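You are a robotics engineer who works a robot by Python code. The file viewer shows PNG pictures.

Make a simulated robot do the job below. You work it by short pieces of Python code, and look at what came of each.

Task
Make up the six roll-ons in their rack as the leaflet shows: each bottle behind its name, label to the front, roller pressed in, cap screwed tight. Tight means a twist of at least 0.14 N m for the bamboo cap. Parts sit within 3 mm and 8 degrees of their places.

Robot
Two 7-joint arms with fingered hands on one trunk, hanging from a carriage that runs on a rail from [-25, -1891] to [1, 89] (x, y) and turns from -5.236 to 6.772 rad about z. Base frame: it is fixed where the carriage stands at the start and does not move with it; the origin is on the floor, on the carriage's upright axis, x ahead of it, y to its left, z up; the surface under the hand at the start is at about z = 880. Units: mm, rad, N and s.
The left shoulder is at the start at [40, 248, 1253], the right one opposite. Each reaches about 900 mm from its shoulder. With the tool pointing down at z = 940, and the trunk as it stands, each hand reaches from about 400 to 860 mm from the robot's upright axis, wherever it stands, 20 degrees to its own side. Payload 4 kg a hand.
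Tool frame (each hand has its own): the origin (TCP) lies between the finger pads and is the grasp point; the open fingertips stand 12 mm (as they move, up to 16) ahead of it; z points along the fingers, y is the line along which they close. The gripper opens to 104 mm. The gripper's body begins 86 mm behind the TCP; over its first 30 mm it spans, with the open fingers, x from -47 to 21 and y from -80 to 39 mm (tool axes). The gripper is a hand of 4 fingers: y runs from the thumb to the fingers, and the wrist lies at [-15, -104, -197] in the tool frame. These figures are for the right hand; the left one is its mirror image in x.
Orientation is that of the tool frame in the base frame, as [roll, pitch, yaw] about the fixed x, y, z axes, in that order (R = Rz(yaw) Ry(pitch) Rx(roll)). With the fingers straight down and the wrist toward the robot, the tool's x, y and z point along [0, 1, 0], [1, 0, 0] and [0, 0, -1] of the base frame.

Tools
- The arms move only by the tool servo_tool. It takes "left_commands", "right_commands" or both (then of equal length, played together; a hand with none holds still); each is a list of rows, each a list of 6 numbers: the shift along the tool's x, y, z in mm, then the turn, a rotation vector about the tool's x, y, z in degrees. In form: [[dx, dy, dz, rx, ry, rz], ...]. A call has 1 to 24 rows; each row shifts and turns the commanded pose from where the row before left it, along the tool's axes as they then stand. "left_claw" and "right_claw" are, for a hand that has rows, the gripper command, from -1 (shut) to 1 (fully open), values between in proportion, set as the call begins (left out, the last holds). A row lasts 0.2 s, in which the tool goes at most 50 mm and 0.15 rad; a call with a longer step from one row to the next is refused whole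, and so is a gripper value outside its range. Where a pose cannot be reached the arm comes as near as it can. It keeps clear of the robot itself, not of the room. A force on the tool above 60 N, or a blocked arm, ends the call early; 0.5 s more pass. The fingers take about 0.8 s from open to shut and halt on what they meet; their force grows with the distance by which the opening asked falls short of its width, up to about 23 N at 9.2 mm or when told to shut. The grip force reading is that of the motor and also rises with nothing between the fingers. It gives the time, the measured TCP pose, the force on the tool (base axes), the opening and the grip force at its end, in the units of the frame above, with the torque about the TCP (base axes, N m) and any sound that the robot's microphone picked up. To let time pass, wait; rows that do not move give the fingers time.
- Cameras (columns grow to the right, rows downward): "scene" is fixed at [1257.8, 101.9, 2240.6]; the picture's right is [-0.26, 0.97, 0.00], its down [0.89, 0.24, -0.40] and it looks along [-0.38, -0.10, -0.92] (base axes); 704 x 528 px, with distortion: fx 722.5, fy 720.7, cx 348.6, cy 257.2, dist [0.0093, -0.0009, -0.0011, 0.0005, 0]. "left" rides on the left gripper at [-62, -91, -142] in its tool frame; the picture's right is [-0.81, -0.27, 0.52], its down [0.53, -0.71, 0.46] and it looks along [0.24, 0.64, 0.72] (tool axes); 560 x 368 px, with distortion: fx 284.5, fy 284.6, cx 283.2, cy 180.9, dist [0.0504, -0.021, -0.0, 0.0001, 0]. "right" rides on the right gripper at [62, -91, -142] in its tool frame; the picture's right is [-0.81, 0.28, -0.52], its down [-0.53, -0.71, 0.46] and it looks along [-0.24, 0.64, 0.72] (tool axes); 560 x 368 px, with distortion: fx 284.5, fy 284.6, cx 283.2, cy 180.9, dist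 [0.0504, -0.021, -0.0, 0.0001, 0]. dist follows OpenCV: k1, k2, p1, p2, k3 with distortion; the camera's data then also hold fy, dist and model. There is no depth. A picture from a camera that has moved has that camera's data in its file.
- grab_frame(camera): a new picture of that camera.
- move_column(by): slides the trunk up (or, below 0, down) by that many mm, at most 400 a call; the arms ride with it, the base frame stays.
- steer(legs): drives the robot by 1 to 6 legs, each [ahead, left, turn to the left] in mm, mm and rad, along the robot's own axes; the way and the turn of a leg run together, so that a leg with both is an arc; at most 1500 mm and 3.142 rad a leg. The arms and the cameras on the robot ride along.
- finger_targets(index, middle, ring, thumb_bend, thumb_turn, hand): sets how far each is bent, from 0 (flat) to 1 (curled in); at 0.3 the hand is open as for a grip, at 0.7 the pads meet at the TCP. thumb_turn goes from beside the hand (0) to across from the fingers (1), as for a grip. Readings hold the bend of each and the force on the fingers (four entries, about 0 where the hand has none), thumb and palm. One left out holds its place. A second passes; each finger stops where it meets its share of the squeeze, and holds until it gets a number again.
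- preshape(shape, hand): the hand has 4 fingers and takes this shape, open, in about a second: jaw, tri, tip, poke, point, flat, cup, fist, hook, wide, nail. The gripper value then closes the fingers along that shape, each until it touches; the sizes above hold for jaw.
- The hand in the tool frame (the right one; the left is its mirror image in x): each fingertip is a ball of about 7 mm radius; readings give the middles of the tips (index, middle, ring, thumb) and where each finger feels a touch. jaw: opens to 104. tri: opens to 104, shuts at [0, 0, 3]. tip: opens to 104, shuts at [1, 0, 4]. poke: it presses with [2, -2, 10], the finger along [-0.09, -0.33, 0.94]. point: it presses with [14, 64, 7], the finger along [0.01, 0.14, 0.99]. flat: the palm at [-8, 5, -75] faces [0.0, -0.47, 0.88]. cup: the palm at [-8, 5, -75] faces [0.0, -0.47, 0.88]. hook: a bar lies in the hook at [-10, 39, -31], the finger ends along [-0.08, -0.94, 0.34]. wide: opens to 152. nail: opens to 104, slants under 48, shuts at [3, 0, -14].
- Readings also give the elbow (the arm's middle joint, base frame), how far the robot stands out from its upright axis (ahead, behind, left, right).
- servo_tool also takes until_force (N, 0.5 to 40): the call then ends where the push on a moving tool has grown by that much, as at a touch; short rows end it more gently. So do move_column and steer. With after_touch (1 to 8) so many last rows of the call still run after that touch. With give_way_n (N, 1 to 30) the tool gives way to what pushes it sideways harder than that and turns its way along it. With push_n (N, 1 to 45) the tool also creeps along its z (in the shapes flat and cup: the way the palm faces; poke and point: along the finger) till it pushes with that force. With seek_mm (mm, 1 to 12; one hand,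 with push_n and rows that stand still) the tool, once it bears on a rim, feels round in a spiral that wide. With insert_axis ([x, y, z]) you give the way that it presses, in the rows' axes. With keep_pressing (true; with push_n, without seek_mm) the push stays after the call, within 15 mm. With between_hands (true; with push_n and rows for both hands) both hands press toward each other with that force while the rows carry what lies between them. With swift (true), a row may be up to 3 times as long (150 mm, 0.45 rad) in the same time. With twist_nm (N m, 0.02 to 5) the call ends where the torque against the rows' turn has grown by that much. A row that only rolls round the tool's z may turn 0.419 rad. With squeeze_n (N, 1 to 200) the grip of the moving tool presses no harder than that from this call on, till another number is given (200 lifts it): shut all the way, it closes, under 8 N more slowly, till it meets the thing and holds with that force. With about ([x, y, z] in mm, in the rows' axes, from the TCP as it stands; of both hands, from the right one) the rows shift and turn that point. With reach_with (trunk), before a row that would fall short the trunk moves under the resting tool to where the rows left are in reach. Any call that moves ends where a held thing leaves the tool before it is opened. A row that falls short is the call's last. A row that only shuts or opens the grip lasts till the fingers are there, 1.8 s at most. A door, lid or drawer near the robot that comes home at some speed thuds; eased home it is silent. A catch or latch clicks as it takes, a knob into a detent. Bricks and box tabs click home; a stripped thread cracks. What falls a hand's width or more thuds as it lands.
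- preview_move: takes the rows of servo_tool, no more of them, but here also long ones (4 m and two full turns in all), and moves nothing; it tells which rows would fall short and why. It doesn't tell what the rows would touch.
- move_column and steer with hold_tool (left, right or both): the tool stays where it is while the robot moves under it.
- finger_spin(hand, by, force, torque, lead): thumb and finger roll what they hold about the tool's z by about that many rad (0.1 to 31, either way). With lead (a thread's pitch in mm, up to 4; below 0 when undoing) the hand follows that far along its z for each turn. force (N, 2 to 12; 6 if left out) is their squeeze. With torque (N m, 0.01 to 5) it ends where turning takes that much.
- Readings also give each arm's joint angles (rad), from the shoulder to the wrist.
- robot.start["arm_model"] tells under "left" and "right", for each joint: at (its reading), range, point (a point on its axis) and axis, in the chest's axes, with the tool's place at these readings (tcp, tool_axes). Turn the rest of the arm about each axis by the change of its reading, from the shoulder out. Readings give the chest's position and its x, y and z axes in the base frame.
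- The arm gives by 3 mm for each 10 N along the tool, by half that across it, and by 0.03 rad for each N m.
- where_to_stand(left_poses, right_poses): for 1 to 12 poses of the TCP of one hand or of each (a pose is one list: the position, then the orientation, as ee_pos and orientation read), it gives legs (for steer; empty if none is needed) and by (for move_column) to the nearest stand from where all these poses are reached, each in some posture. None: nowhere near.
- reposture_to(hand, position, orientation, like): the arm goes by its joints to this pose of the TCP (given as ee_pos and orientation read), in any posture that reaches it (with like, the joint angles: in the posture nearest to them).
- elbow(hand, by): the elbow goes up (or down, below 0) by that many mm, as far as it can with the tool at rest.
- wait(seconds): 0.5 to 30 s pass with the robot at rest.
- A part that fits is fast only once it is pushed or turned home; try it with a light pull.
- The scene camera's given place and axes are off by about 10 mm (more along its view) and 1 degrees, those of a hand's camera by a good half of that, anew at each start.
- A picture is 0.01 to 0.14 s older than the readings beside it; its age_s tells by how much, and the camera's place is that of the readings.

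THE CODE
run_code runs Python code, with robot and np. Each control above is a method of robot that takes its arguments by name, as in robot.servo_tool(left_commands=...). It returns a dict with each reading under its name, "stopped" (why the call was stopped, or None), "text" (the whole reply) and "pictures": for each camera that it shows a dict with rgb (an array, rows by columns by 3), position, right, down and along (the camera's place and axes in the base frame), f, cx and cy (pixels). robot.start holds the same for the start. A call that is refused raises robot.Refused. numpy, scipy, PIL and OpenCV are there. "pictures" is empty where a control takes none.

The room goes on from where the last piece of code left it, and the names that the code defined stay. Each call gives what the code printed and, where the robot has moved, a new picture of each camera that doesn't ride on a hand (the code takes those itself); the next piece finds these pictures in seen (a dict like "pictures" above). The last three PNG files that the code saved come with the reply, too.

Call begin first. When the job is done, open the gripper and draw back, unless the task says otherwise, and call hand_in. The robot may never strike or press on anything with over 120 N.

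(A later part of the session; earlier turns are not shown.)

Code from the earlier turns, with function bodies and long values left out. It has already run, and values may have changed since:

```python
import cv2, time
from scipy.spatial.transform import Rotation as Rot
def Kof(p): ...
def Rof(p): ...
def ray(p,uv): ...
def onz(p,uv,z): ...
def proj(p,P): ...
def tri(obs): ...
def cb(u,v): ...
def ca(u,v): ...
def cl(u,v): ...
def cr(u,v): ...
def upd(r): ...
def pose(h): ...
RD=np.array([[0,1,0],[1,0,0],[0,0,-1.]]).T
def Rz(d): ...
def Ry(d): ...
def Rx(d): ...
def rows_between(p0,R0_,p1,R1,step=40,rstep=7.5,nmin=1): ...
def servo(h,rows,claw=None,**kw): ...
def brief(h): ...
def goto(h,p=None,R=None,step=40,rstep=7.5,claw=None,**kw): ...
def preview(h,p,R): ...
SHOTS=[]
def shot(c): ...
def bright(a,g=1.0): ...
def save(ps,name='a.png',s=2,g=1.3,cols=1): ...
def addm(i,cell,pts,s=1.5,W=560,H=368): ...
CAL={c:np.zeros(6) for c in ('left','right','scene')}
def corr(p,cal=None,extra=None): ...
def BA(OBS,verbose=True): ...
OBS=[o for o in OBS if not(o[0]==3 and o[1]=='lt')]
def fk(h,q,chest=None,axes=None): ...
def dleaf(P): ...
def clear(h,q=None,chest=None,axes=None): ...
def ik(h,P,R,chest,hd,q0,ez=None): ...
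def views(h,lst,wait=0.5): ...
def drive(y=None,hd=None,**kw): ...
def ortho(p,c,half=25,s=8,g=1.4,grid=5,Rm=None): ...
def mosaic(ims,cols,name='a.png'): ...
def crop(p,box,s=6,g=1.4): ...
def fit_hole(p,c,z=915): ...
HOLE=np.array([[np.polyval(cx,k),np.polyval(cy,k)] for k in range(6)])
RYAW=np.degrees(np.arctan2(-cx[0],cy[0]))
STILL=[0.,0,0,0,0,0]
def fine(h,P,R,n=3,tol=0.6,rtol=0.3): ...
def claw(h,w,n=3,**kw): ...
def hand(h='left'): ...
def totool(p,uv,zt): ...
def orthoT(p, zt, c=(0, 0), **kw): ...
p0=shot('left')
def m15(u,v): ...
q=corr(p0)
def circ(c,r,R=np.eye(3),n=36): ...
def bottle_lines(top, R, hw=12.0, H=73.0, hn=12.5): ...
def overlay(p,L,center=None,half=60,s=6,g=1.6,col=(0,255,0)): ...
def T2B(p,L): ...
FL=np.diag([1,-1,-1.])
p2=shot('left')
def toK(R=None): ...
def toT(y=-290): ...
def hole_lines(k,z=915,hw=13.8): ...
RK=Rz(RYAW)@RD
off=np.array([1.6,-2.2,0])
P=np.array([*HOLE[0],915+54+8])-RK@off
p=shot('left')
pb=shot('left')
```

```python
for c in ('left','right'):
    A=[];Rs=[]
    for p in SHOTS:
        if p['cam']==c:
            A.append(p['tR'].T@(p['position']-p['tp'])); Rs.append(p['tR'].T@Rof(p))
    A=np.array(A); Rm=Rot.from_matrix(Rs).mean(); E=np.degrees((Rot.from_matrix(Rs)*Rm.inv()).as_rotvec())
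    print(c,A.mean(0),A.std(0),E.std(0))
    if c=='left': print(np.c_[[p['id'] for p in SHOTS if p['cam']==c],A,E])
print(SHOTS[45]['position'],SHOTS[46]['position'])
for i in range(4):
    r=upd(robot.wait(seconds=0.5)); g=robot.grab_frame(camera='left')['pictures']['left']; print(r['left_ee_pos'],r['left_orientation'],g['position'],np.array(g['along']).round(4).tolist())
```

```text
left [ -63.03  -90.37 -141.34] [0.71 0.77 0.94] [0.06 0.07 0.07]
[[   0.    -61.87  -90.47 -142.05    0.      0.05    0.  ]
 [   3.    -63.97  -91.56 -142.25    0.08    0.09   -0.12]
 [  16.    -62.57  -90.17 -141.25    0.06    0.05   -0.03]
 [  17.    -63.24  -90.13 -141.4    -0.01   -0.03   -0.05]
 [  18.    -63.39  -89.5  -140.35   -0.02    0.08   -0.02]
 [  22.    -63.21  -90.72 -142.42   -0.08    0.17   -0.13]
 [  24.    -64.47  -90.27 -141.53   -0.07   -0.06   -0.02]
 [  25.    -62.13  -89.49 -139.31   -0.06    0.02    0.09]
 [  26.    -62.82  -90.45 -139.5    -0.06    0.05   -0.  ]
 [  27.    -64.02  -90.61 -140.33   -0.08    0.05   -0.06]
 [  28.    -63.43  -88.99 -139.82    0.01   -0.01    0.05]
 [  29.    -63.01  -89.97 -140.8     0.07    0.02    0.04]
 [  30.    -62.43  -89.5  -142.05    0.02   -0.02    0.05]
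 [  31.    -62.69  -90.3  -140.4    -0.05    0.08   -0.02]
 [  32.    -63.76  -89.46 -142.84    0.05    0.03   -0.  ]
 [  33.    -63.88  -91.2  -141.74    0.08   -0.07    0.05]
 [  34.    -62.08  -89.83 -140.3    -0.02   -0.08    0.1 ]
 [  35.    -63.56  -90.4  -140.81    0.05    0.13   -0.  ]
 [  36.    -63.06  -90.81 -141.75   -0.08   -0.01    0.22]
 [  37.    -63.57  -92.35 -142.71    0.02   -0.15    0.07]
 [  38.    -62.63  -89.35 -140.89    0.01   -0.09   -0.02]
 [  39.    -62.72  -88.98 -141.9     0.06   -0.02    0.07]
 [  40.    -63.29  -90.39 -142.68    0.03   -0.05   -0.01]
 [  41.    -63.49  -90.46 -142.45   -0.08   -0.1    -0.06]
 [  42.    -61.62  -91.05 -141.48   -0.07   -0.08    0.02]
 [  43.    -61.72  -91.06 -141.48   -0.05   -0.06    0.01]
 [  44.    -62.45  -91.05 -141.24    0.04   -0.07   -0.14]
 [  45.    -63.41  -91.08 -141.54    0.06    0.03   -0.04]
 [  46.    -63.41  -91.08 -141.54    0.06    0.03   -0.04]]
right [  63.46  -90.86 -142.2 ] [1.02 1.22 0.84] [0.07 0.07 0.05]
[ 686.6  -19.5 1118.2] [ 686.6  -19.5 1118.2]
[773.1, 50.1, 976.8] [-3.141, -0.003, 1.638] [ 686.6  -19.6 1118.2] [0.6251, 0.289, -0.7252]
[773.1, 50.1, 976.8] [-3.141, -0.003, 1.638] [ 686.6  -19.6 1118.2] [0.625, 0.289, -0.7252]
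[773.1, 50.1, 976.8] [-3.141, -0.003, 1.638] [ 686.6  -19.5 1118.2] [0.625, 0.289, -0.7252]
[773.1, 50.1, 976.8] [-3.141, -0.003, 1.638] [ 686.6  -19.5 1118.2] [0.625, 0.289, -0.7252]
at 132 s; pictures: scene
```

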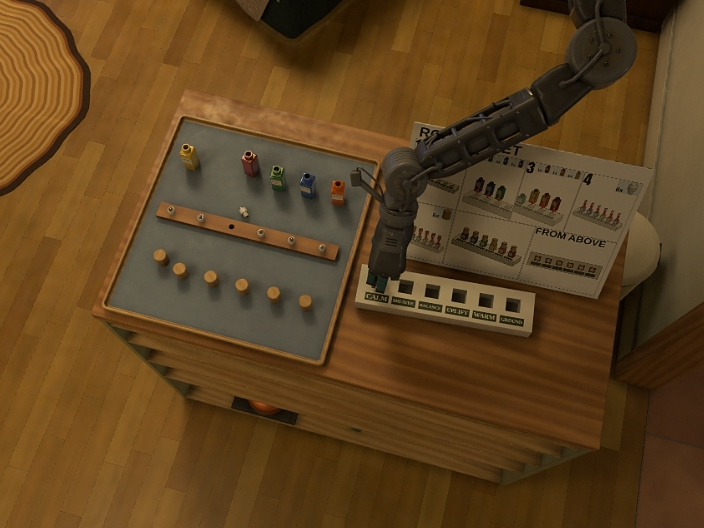

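```python
MOUNT={}
for c in ('left','right'):
    S=[p for p in SHOTS if p['cam']==c]
    MOUNT[c]=(np.mean([p['tR'].T@(p['position']-p['tp']) for p in S],0),Rot.from_matrix([p['tR'].T@Rof(p) for p in S]).mean().as_matrix())
def fuse(p,w=0.5):
    if p['cam']=='scene': return p
    if 'raw' not in p: p['raw']=(np.array(p['position']),Rof(p),p['tp'],p['tR'])
    cp,cR,tp,tR=p['raw']; t,R=MOUNT[p['cam']]
    tR2=cR@R.T; Rf=Rot.from_matrix([tR,tR2]).mean(weights=[1-w+1e-9,w+1e-9]).as_matrix()
    tp2=cp-Rf@t; tf=(1-w)*tp+w*tp2
    p['tp'],p['tR']=tf,Rf; p['position']=tf+Rf@t; p['right'],p['down'],p['along']=(Rf@R).T
    return p
for w in (0,0.3,0.5,0.7,1):
    rec=[]
    for i in range(33,41):
        fuse(SHOTS[i],w)
        for k in range(6):
            f=fit_hole(SHOTS[i],HOLE[k])
            if f: rec.append((k,i,f[0]-HOLE[k][0],f[1]-HOLE[k][1]))
    rec=np.array(rec); print(w,rec[:,2:].mean(0),rec[:,2:].std(0))
for p in SHOTS: fuse(p)
_shot=shot
def shot(c): return fuse(_shot(c))
cal,PT=BA(OBS); CAL.update(cal)
for n in PT: print(n,PT[n])
mosaic([orthoT(x,z) for x in (p0,p2,pb) for z in (-19.3,-7,53.7)],3)
```

```text
0 [0.35 0.7 ] [1.33 1.45]
0.3 [0.35 0.63] [1.29 1.44]
0.5 [0.33 0.58] [1.29 1.47]
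0.7 [0.04 0.17] [0.33 0.52]
1 [0. 0.] [0.52 0.66]
0 rms 0.31 [-0.02 -0.05 -0.32 -0.03  0.06 -0.07] []
1 rms 0.52 [ 0.08  0.27 -0.45 -0.01 -0.08  0.07] [('lf', [0.2, -1.5])]
3 rms 0.31 [ 0.15  0.06  0.32 -0.02  0.02 -0.15] []
4 rms 0.36 [ 0.13 -0.05 -0.12  0.01  0.03  0.  ] []
5 rms 0.19 [ 0.01 -0.01  0.   -0.01  0.    0.  ] []
6 rms 0.61 [ 0.23  0.33 -0.65 -0.02  0.04  0.07] [('h1', [-1.4, -1.4])]
7 rms 0.34 [ 0.06 -0.19  0.14  0.01  0.02  0.  ] []
8 rms 0.56 [-0.06 -0.22  0.2  -0.    0.04  0.06] [('c4', [0.0, 1.3])]
9 rms 0.32 [-1.06 -0.1   0.04  0.01 -0.13 -0.  ] []
10 rms 0.55 [-0.32 -0.09  0.17 -0.07 -0.08  0.02] [('green', [-1.7, -0.1])]
11 rms 0.60 [-0.01 -0.13 -0.42  0.02 -0.01 -0.05] [('green', [1.7, 0.3])]
12 rms 0.54 [ 0.3   0.06  0.18 -0.01  0.12 -0.11] []
13 rms 0.02 [ 0.02  0.03 -0.01 -0.01  0.   -0.  ] []
14 rms 0.31 [ 0.02  0.34  0.13 -0.01 -0.02 -0.01] []
15 rms 0.51 [ 0.03 -0.12  0.48  0.07  0.04 -0.04] []
16 rms 0.43 [ 0.16 -0.15 -0.07  0.01  0.04 -0.07] [('lf', [1.3, 0.5])]
17 rms 0.29 [ 0.11 -0.12 -0.01  0.03  0.04 -0.03] []
18 rms 0.25 [ 0.05 -0.06 -0.33  0.08  0.02  0.05] []
24 rms 0.43 [-0.05  0.07  0.29  0.03 -0.13  0.03] []
25 rms 0.53 [-0.18 -0.25  0.58 -0.09 -0.18  0.04] [('blue', [-1.4, -0.2])]
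26 rms 0.50 [-0.3   0.    0.09 -0.01 -0.12  0.03] []
27 rms 0.41 [ 0.33  0.17 -0.26 -0.04  0.08  0.03] []
28 rms 0.39 [-0.43  0.19  0.13  0.03  0.    0.05] []
29 rms 0.36 [ 0.11  0.15 -0.26 -0.01  0.03  0.01] []
left [ 1.79  2.23  9.41 -0.05  0.86 -0.15] [0.84 0.76 0.91 0.12 0.1  0.1 ]
right [ 0.88  2.07 -8.97 -0.28 -0.4   0.2 ] [0.86 0.83 0.88 0.11 0.11 0.11]
scene [ 6.63 -9.69  8.04 -1.75  0.53  0.73] [6.91 8.21 3.   0.35 0.29 0.15]
blue [ 602.72 -138.39  959.58]
c1 [ 822.66 -380.04  915.98]
c2 [ 839.87 -333.18  916.25]
c3 [ 840.88 -269.23  916.7 ]
c4 [ 841.63 -205.34  917.03]
c5 [ 842.5  -141.76  916.56]
c6 [843.16 -78.05 916.67]
green [ 602.42 -202.31  959.14]
h1 [770.26  51.09 916.51]
h2 [766.85 102.9  917.13]
h3 [763.64 155.06 916.91]
h4 [759.74 206.47 916.19]
h5 [756.28 258.49 916.23]
h6 [752.34 310.85 915.29]
hole [ 721.38 -267.55  897.08]
lb [505.23  49.69 881.27]
lf [696.04  54.08 883.97]
lt [ 544.44   50.83 1143.27]
lt2 [ 538.24  468.2  1145.71]
orange [603.93 -74.34 958.88]
purple [ 600.17 -330.43  958.23]
red [ 583.32 -267.04  958.08]
rk_fr [821.54  14.33 913.47]
yellow [ 599.54 -394.19  958.17]
at 132 s; pictures: a.png
```

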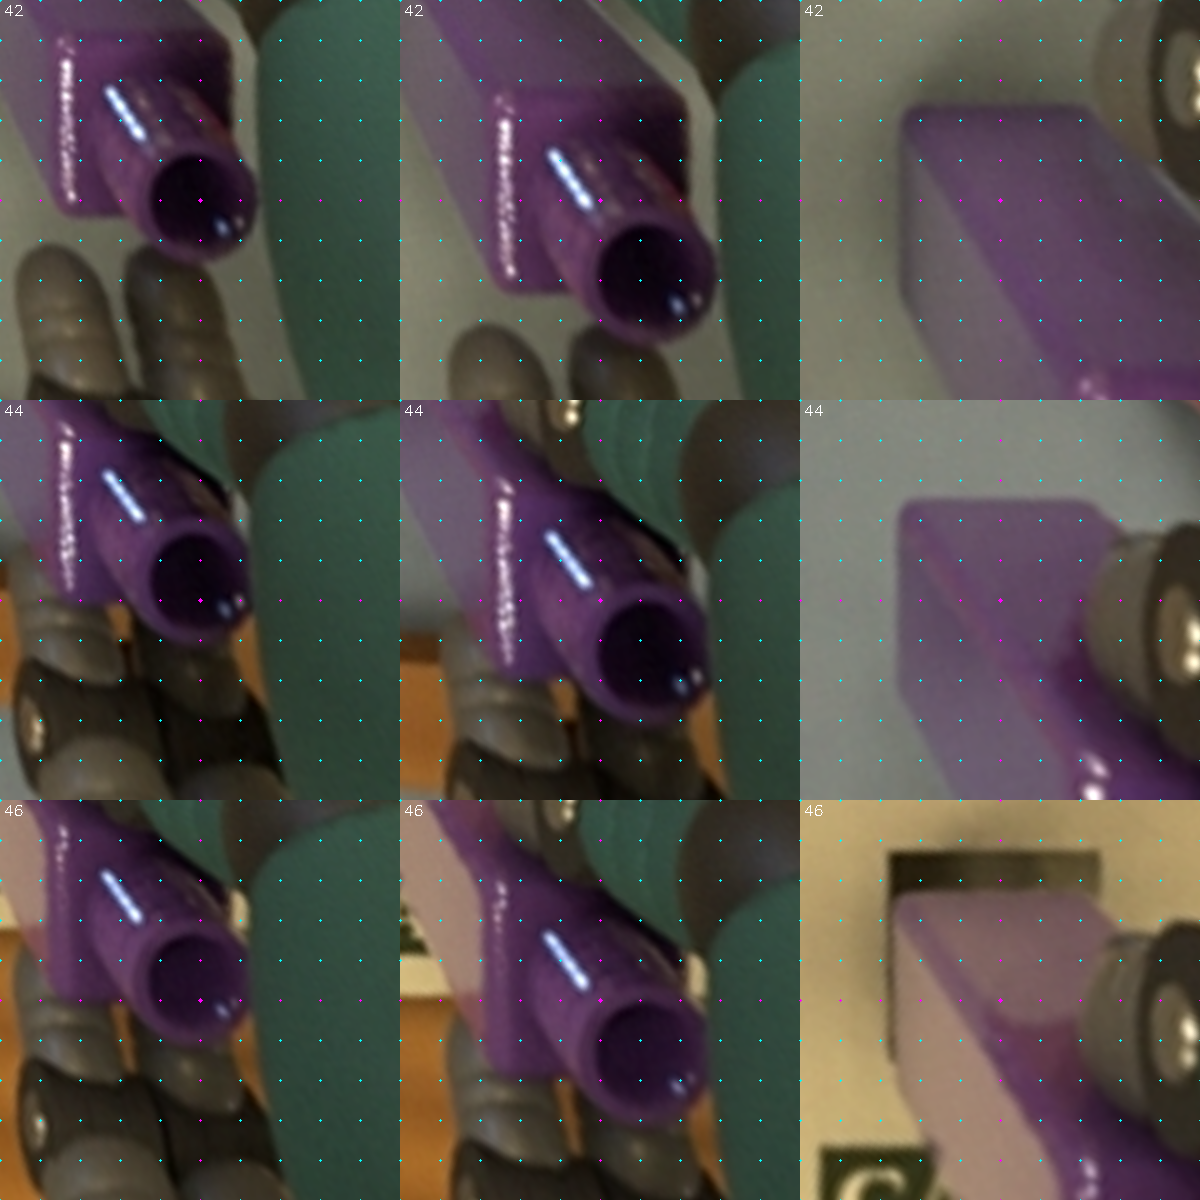

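```python
rec=[]
for k in range(6):
    for i in range(33,41):
        f=fit_hole(SHOTS[i],HOLE[k])
        if f and np.hypot(f[0]-HOLE[k][0],f[1]-HOLE[k][1])<3: rec.append((k,i)+f)
rec=np.array(rec)
cx=np.polyfit(rec[:,0],rec[:,2],1); cy=np.polyfit(rec[:,0],rec[:,3],1)
HOLE=np.array([[np.polyval(cx,k),np.polyval(cy,k)] for k in range(6)]); RYAW=np.degrees(np.arctan2(-cx[0],cy[0])); print(HOLE,RYAW,rec[:,4:].mean(0)); RK=Rz(RYAW)@RD
def shift(h,d,n=None,step=10,still=2,**kw):
    R=pose(h)[1]; d=R.T@np.array(d,float); n=n or int(max(1,np.ceil(np.linalg.norm(d)/step)))
    r=servo(h,[[*map(float,d/n),0,0,0]]*n+[STILL]*still,**kw); return r
def sounds(r):
    return [l for l in r['text'].split('\n') if not l.startswith(('left_','right_','trunk','robot x','stands','chest','time_s'))]
p=shot('left'); foot=p['tp']+p['tR']@np.array([-0.8,-1.4,53.7]); d=np.r_[HOLE[0]-foot[:2],-4]; print(foot,d)
shift('left',d); p=shot('left'); print(p['tp']+p['tR']@np.array([-0.8,-1.4,53.7]))
im1=overlay(p,T2B(p,bottle_lines([-1,-2,-19.3],FL))+hole_lines(0),center=p['tp']-[0,0,25],half=70,s=5)
r=shift('left',[0,0,-14],step=2,until_force=2.5); brief('left'); print(sounds(r))
p=shot('left')
mosaic([im1,overlay(p,T2B(p,bottle_lines([-1,-2,-19.3],FL))+hole_lines(0),center=p['tp']-[0,0,25],half=70,s=5)],2)
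```

```text
[[770.86  51.73]
 [767.37 103.65]
 [763.89 155.56]
 [760.41 207.47]
 [756.92 259.38]
 [753.44 311.29]] 3.839339736338453 [28.18 28.14  3.83]
[771.31  49.27 923.18] [-0.45  2.47 -4.  ]
[769.92  51.33 918.32]
left p [771.9  53.9 958.3] rpy [-3.141, -0.001, 1.638] F [-0.6, -0.1, -0.2] T [-0.01, 0.03, -0.01] w 19.5 g 12.0 elb [461.1, 310.1, 1305.9] stop None
["left joints allow a turn about the tool's z of: [0.698, -1.396]"]
at 134 s; pictures: scene, a.png
```

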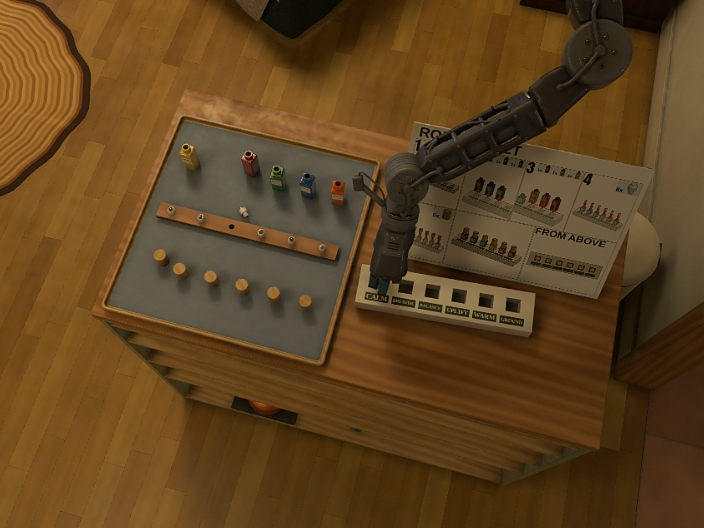

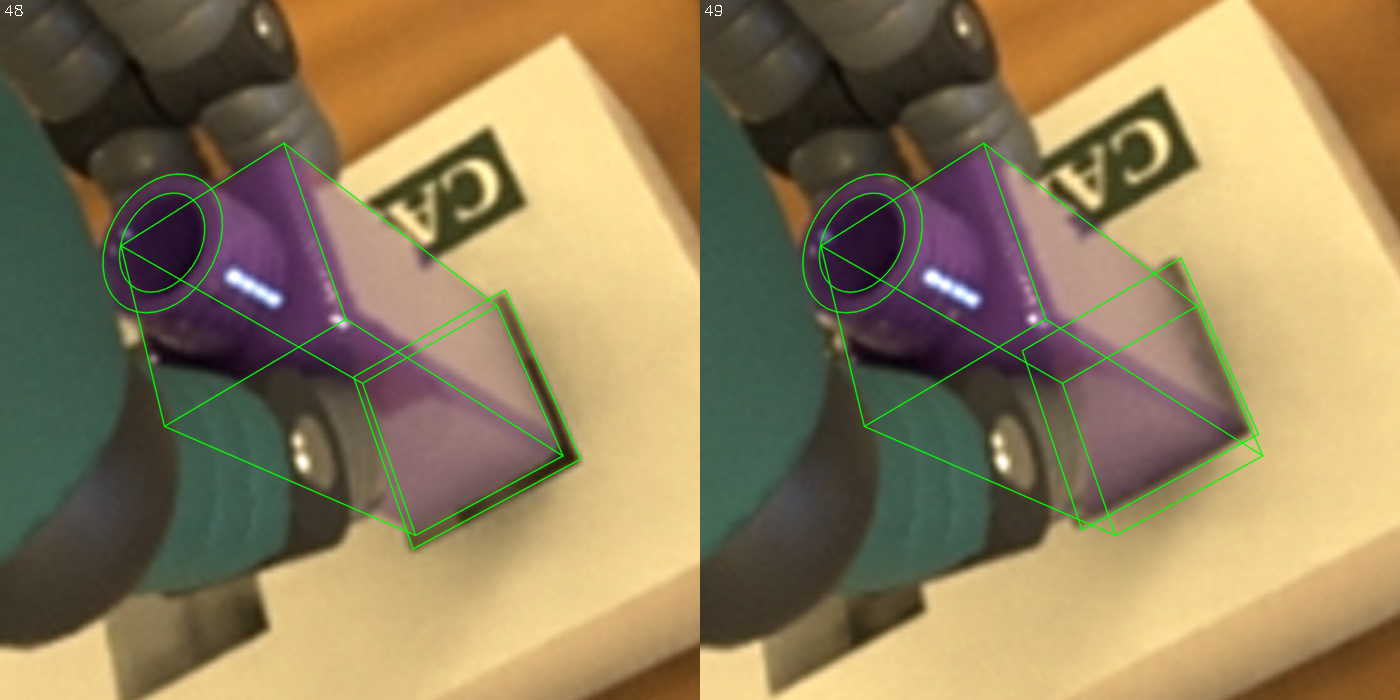

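```python
r=shift('left',[0,0,-28],step=2,until_force=3); brief('left'); print(sounds(r),clear('left')); hand()
p=shot('left'); save(p)
```

```text
left p [773.7  52.6 945.5] rpy [-3.141, -0.003, 1.638] F [-0.4, 0.6, 0.1] T [0.0, 0.04, -0.02] w 20.0 g 12.5 elb [460.4, 302.0, 1299.3] stop stopped in row 9 (left hand): the force on the tool changed by as much as was asked; the commanded pose now lies on the row's line, as far along as the tool got
["left joints allow a turn about the tool's z of: [0.698, -1.396]", "stopped in row 9 (left hand): the force on the tool changed by as much as was asked; the commanded pose now lies on the row's line, as far along as the tool got"] [171, 74, 106, 112]
w 20.0 g 12.5 ff [6.5, 6.4, 0.0, 0.0, 13.3, 0.0] tips [[-9.0, 15.6, 4.4], [7.9, 16.5, 3.5], [25.1, -4.0, -66.3], [-0.5, -19.9, 3.6]]
at 137 s; pictures: scene, a.png
```

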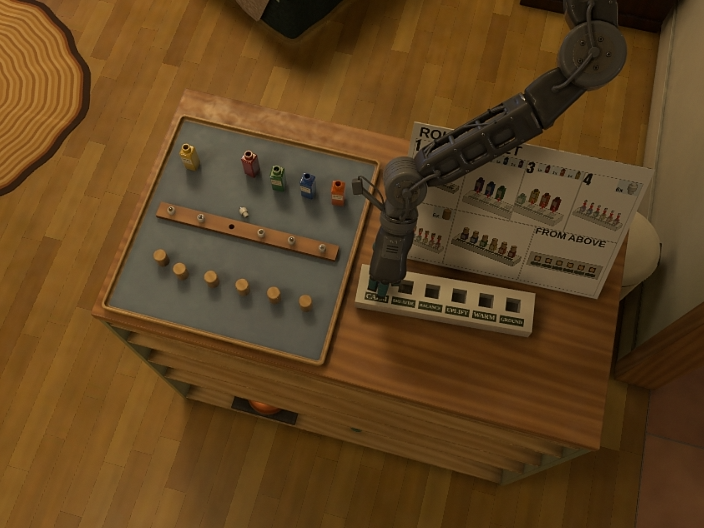

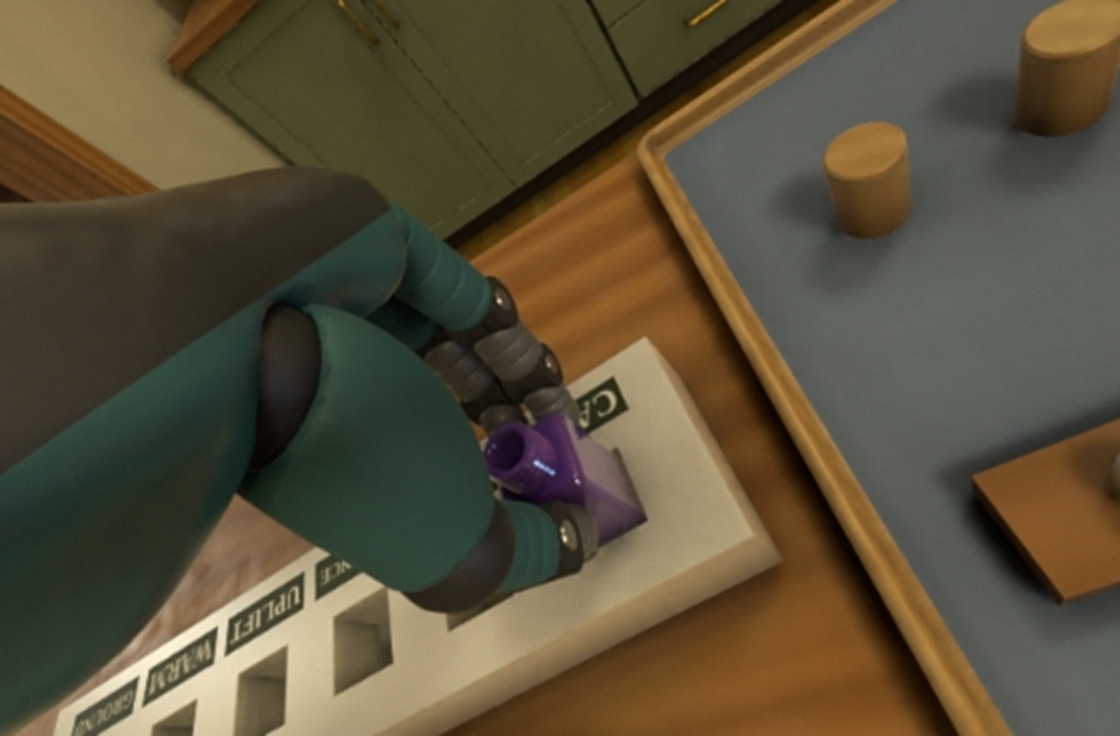

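```python
r=shift('left',[0,0,-5],step=0.7,until_force=5); brief('left'); print(r['stopped']); upd(robot.wait(seconds=0.5)); brief('left')
q=corr(SHOTS[33])
mosaic([ortho(SHOTS[i],[*HOLE[k],z],g=3) for i,k in ((33,0),(39,1),(38,3)) for z in (892,888,884)],3)
```

```text
left p [773.1  52.8 947.6] rpy [3.141, -0.003, 1.638] F [1.6, 0.8, 0.8] T [-0.01, -0.02, 0.01] w 20.2 g 12.0 elb [460.4, 302.0, 1299.3] stop stopped in row 6 (left hand): the force on the tool changed by as much as was asked; the commanded pose now lies on the row's line, as far along as the tool got
stopped in row 6 (left hand): the force on the tool changed by as much as was asked; the commanded pose now lies on the row's line, as far along as the tool got
left p [773.   52.7 947.6] rpy [-3.141, -0.003, 1.638] F [1.1, -0.6, 1.0] T [-0.02, -0.01, -0.02] w 20.2 g 12.3 elb [460.4, 302.0, 1299.3] stop None
at 139 s; pictures: scene, a.png
```

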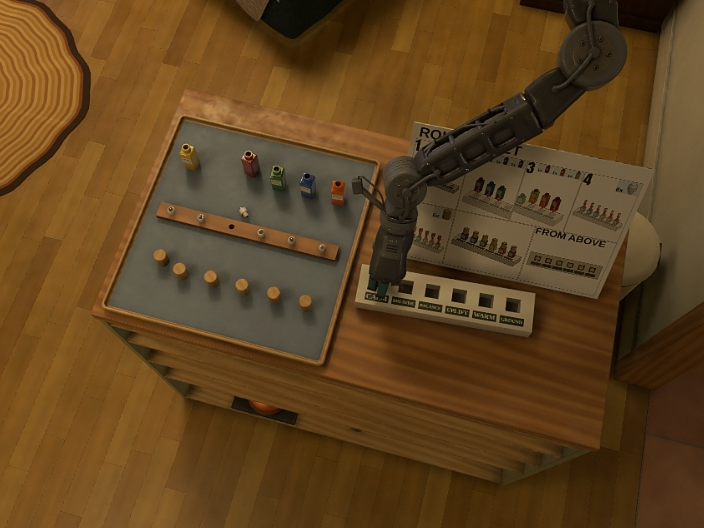

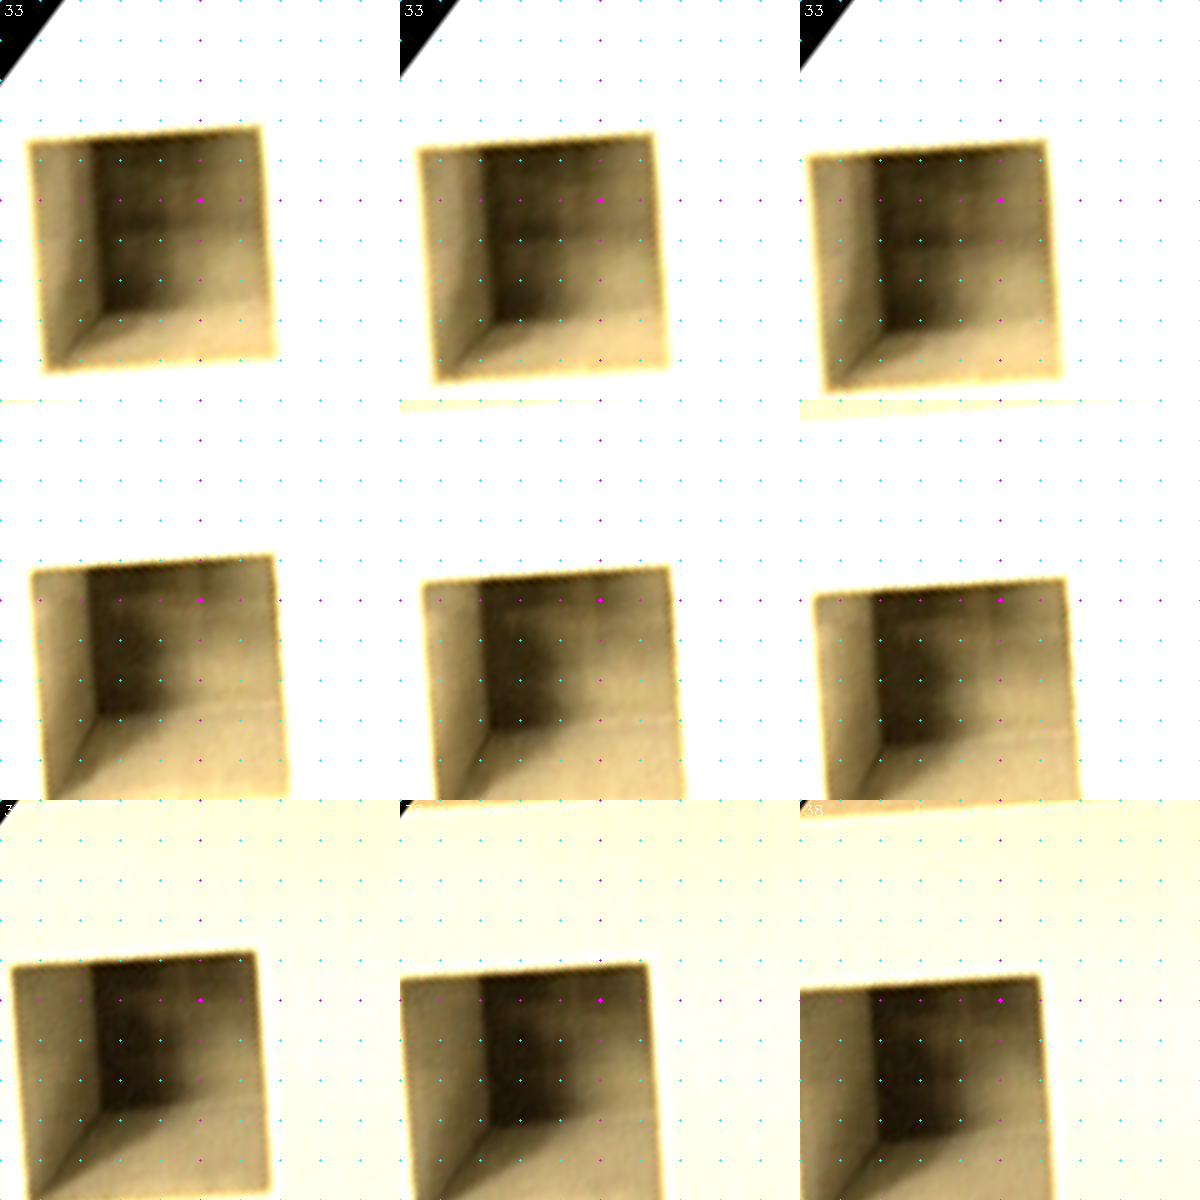

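```python
claw('left',50,n=4); shift('left',[0,0,45],step=12); pa=shot('left')
ims=[ortho(pa,[*HOLE[0],z]) for z in (965.5,953)]
toT()
B=PT['blue']; goto('left',[B[0],B[1],1060],RD); goto('left',[B[0],B[1],990],RD,step=20); upd(robot.wait(seconds=0.5)); brief('left'); print(clear('left'))
p=shot('left')
ims+=[ortho(p,[*B[:2],958.5]),ortho(p,[*B[:2],946])]
for n,ids in dict(blue=(25,28,11,18),orange=(18,11,3,17)).items():
    for i in ids: ims.append(ortho(SHOTS[i],[*PT[n][:2],946]))
mosaic(ims,4)
```

```text
drive [-5.1, -285.7, -0.728] [-3.5, -288.2, 1452.1] None
left p [ 602.5 -138.2  991. ] rpy [-3.141, -0.006, 1.572] F [0.2, -0.8, -0.7] T [-0.05, 0.01, -0.04] w 50.2 g 0.0 elb [419.5, 105.6, 1446.9] stop None
[325, 172, 176, 176]
at 150 s; pictures: scene, a.png
```

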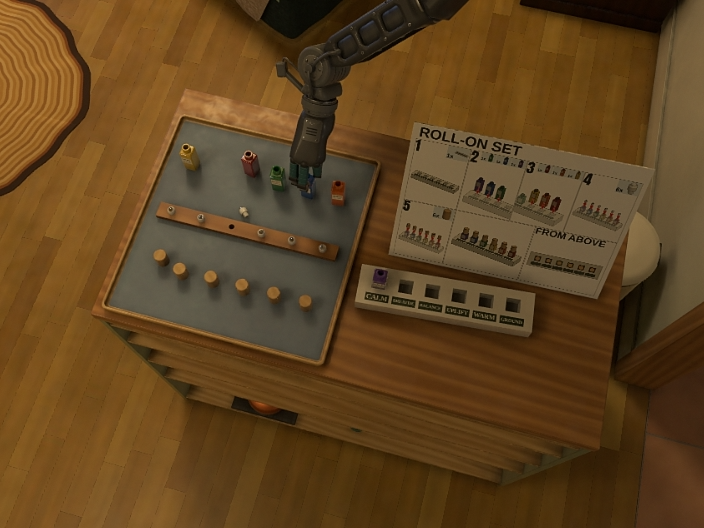

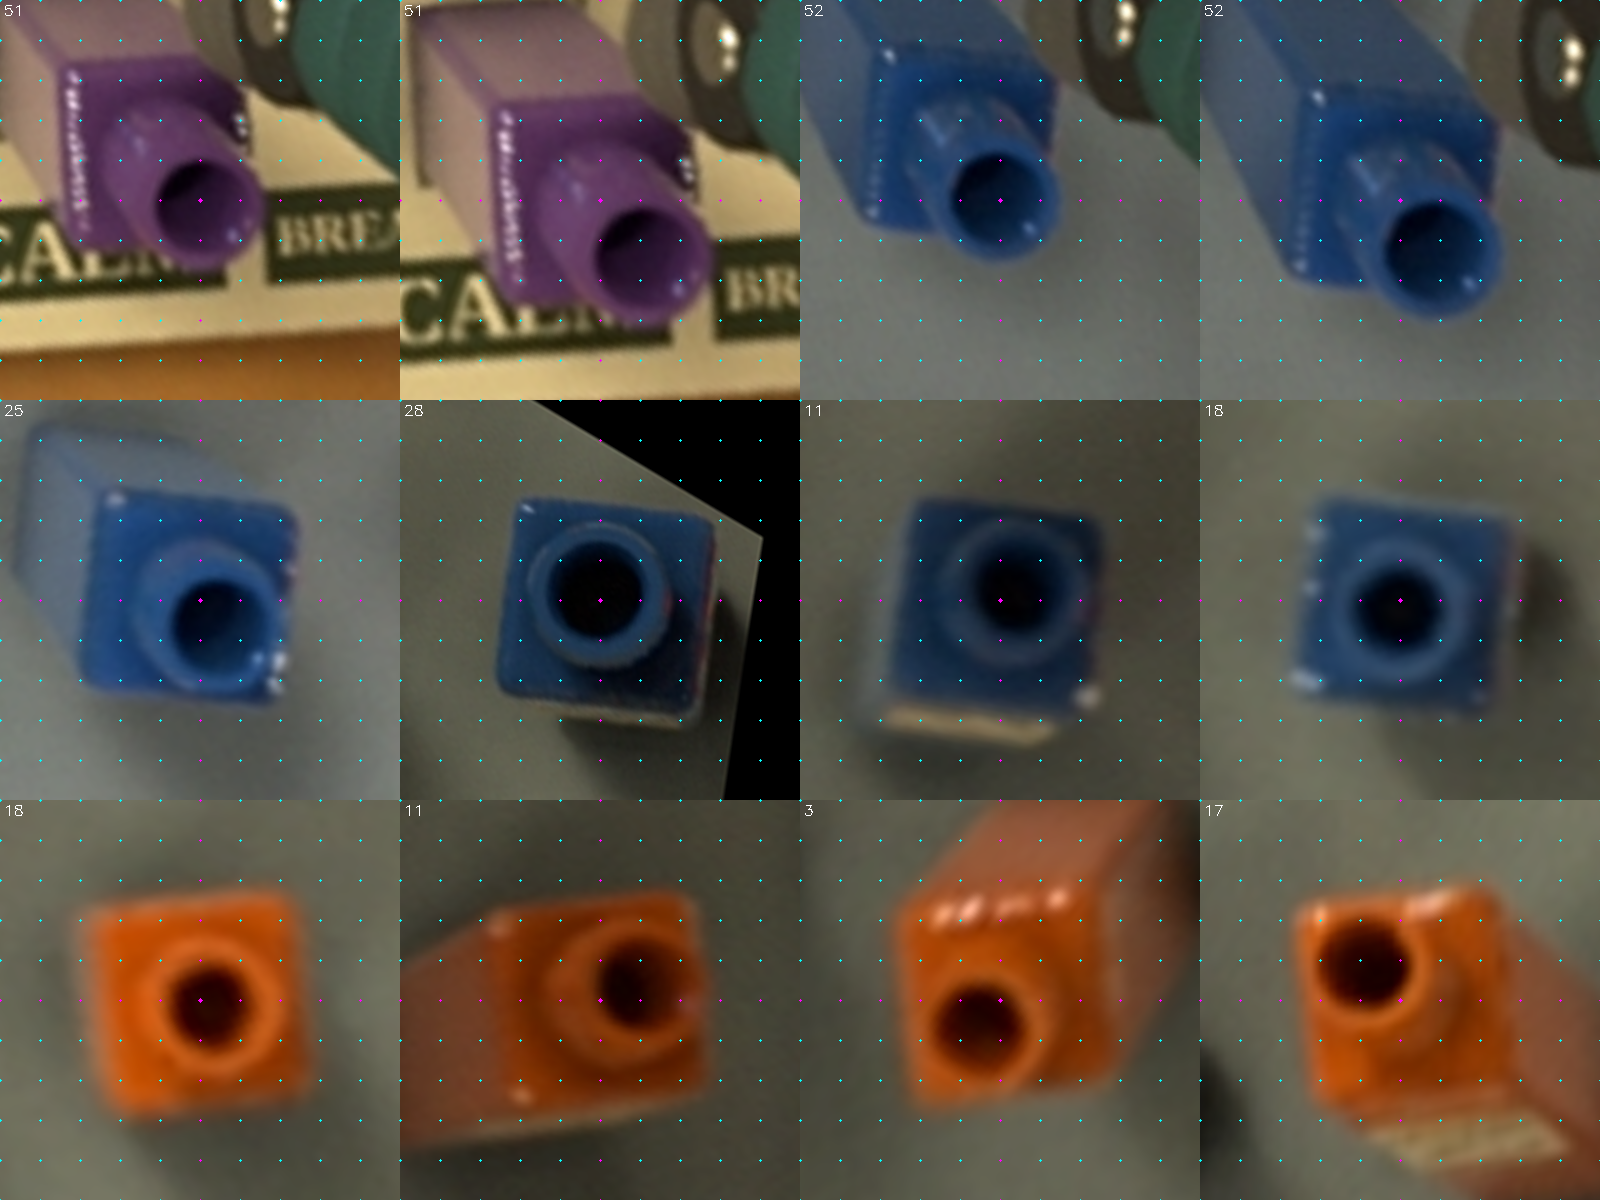

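```python
def fpose(h='left'):
    p=shot(h); return p['tp'],p['tR'],p
def settle(P,R,h='left',n=2,tol=0.5):
    # correct with the fused pose
    for i in range(n):
        tp,tR,p=fpose(h); d=np.array(P)-tp; rv=np.degrees(Rot.from_matrix(tR.T@R).as_rotvec())
        if np.linalg.norm(d)<tol and np.linalg.norm(rv)<0.3: return p
        r=servo(h,[[*map(float,tR.T@d/2),*map(float,rv/2)]]*2+[STILL]*2)
    return shot(h)
def pick_bottle(B,yaw,z=940):
    R=Rz(yaw)@RD; P=np.array([B[0],B[1],z])-R@np.array([-0.4,-1.2,0])
    p0,R0_=pose('left')
    if np.linalg.norm(p0[:2]-P[:2])>10: goto('left',[P[0],P[1],1050],R)
    goto('left',[P[0],P[1],985],R,step=20); settle([P[0],P[1],985],R,n=1)
    r=goto('left',P,R,step=8,until_force=4)
    if r['stopped']: raise RuntimeError('touch')
    pa=settle(P,R,n=1); claw('left',0,n=6,squeeze_n=12); hand(); pb=shot('left')
    zf=pb['tp'][2]-885.5
    shift('left',[0,0,20],step=7,still=0); shift('left',[0,0,60],step=20); pc=shot('left'); hand(); print('foot z in tool',zf,clear('left'))
    return zf,pa,pc
def hover_hole(k,zf,foot=(-0.6,-1.4)):
    P=np.array([*HOLE[k],915+5])-RK@np.array([*foot,zf])
    goto('left',[P[0],P[1],1060],RK,step=30); goto('left',P+[0,0,5],RK,step=15); p=settle(P,RK); print(p['tp']-P,clear('left'))
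    mosaic([cv2.resize(overlay(p,T2B(p,bottle_lines([*foot,zf-73],FL))+hole_lines(k),center=p['tp']-[0,0,25],half=70,s=5),(600,600)),orthoT(p,zf,s=12),orthoT(p,p['tp'][2]-915,s=12)],3)
    return p
zf,pa,pc=pick_bottle(PT['blue'],-6)
toK(); p=hover_hole(1,zf)
```

```text
w 19.5 g 11.9 ff [6.3, 4.9, 0.1, 0.0, 11.3, 0.0] tips [[-9.1, 15.2, 4.2], [8.8, 16.0, 3.9], [25.0, -5.3, -65.3], [0.5, -21.0, 2.5]]
w 19.4 g 11.7 ff [6.4, 4.9, 0.0, 0.0, 11.3, 0.0] tips [[-9.1, 15.2, 4.2], [8.8, 16.0, 3.9], [25.0, -5.3, -65.3], [0.5, -21.0, 2.5]]
foot z in tool 56.10120217416966 [359, 181, 170, 170]
drive [-0.8, 32.9, -0.722] [0.4, 34.1, 1451.8] None
[240, 178, 182, 183]
[ 0.38 -0.53  1.19] [204, 98, 121, 127]
at 170 s; pictures: scene, a.png
```

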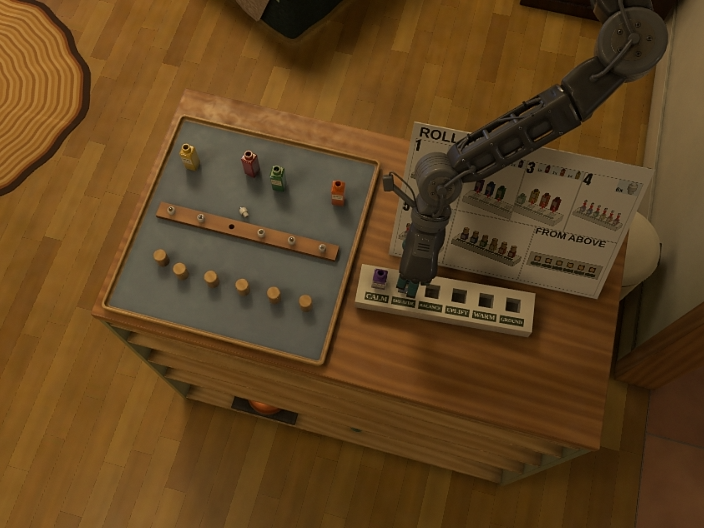

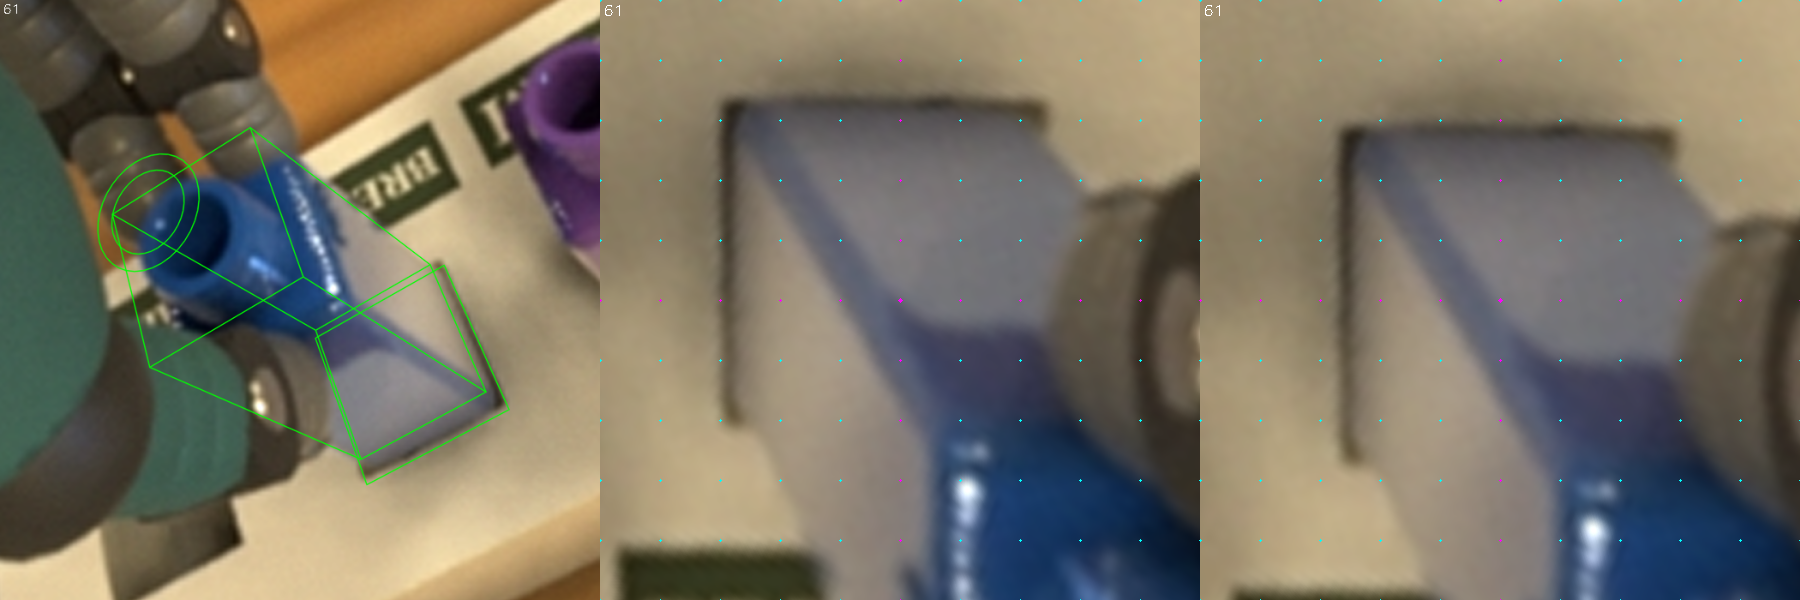

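```python
hand(); brief('left')
print([(x['id'],x['tp']) for x in SHOTS[52:]])
mosaic([overlay(x,T2B(x,bottle_lines([-0.6,-1.4,zf-73],FL)),center=x['tp']-[0,0,25],half=70,s=4) for x in (pa,SHOTS[pa['id']+1],pc,p)],2)
```

```text
w 19.3 g 11.8 ff [7.0, 4.9, 0.1, 0.0, 11.5, 0.0] tips [[-9.3, 13.5, 4.4], [9.1, 15.5, 2.8], [24.6, -4.4, -65.0], [-0.3, -20.7, 3.3]]
left p [769.3 104.4 977.4] rpy [-3.136, 0.009, 1.638] F [0.7, 0.7, -0.6] T [0.03, -0.05, -0.02] w 19.3 g 11.8 elb [452.0, 349.9, 1331.1] stop None
[(52, array([ 602.71, -138.08,  990.13])), (53, array([ 604.4 , -136.72,  984.09])), (54, array([ 605.29, -139.25,  986.98])), (55, array([ 604.  , -139.66,  939.66])), (56, array([ 603.54, -136.29,  941.6 ])), (57, array([ 603.9 , -136.38,  941.6 ])), (58, array([ 601.64, -137.01, 1021.99])), (59, array([767.55, 106.97, 980.22])), (60, array([770.24, 103.17, 976.48])), (61, array([769.11, 103.81, 977.29]))]
at 170 s; pictures: a.png
```

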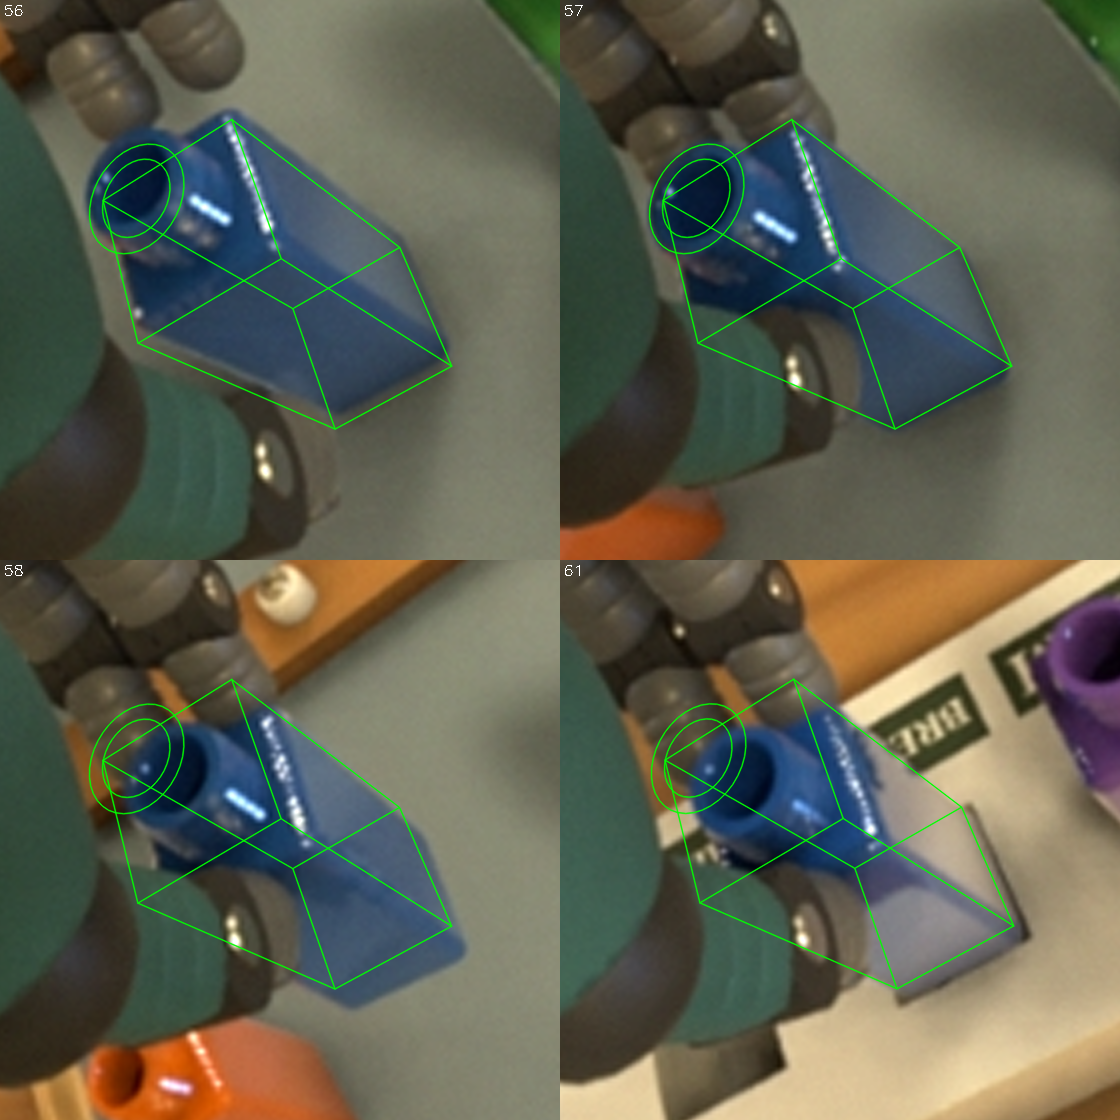

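```python
def seat():
    r=shift('left',[0,0,-36],step=2,until_force=3); brief('left'); print(r['stopped'],clear('left')); return shot('left')
pa=seat(); print(pa['tp'])
save(pa)
```

```text
left p [771.3 103.3 955.1] rpy [-3.136, 0.01, 1.639] F [-0.3, 0.6, 1.5] T [-0.01, -0.03, 0.02] w 20.0 g 11.8 elb [454.4, 341.0, 1316.7] stop stopped in row 13 (left hand): the force on the tool changed by as much as was asked; the commanded pose now lies on the row's line, as far along as the tool got
stopped in row 13 (left hand): the force on the tool changed by as much as was asked; the commanded pose now lies on the row's line, as far along as the tool got [190, 80, 108, 114]
[770.18 104.15 955.05]
at 173 s; pictures: scene, a.png
```

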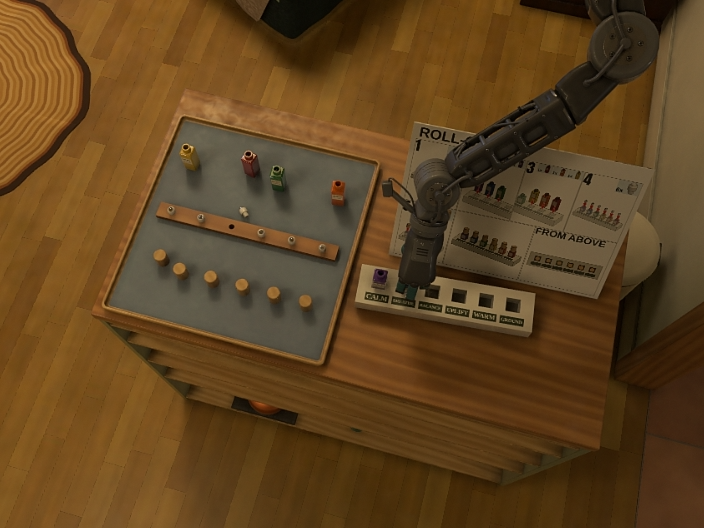

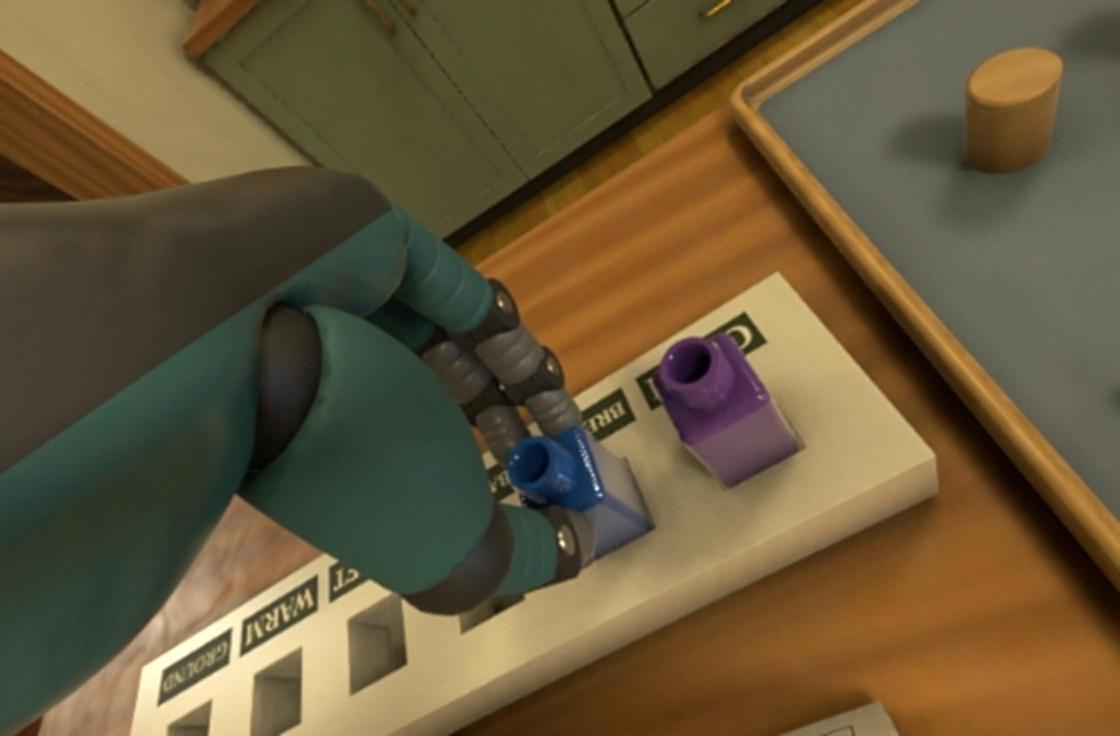

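```python
def release(up=45,w=50):
    claw('left',w,n=4); shift('left',[0,0,up],step=12); return shot('left')
def pick_bottle(B,yaw,z=935,sq=16):
    R=Rz(yaw)@RD; P=np.array([B[0],B[1],z])-R@np.array([-0.4,-1.5,0])
    p0,R0_=pose('left')
    if np.linalg.norm(p0[:2]-P[:2])>10: goto('left',[P[0],P[1],1050],R)
    goto('left',[P[0],P[1],985],R,step=20); upd(robot.wait(seconds=0.5))
    r=goto('left',P,R,step=8,until_force=4)
    if r['stopped']: raise RuntimeError('touch')
    upd(robot.wait(seconds=0.5))
    pa=settle(P,R,n=1,tol=1.5); claw('left',0,n=6,squeeze_n=sq); hand(); pb=shot('left')
    zf=pb['tp'][2]-885.5
    shift('left',[0,0,12],step=3,still=2); pb2=shot('left'); shift('left',[0,0,70],step=14); pc=shot('left'); hand(); print('foot z in tool',zf,clear('left'))
    mosaic([overlay(x,T2B(x,bottle_lines([-0.6,-1.8,zf-73],FL)),center=x['tp']-[0,0,20],half=70,s=3) for x in (pa,pb,pb2,pc)],4,'b.png')
    return zf,pa,pc
pr=release(); toT()
zf,pa,pc=pick_bottle(PT['green'],3)
```

```text
drive [-3.5, -289.8, -0.727] [-3.3, -292.1, 1450.5] None
w 18.8 g 15.5 ff [8.2, 7.1, 0.0, 0.0, 15.2, 0.1] tips [[-9.9, 14.9, 4.2], [8.7, 16.4, 2.8], [24.1, -4.4, -65.3], [0.2, -19.5, 3.6]]
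w 18.6 g 15.6 ff [8.6, 6.4, 0.0, 0.0, 15.1, 0.0] tips [[-9.9, 14.9, 4.2], [9.0, 16.2, 2.5], [24.3, -3.9, -66.7], [-1.3, -19.8, 3.1]]
foot z in tool 49.61394301500104 [296, 214, 244, 244]
at 194 s; pictures: scene, b.png
```

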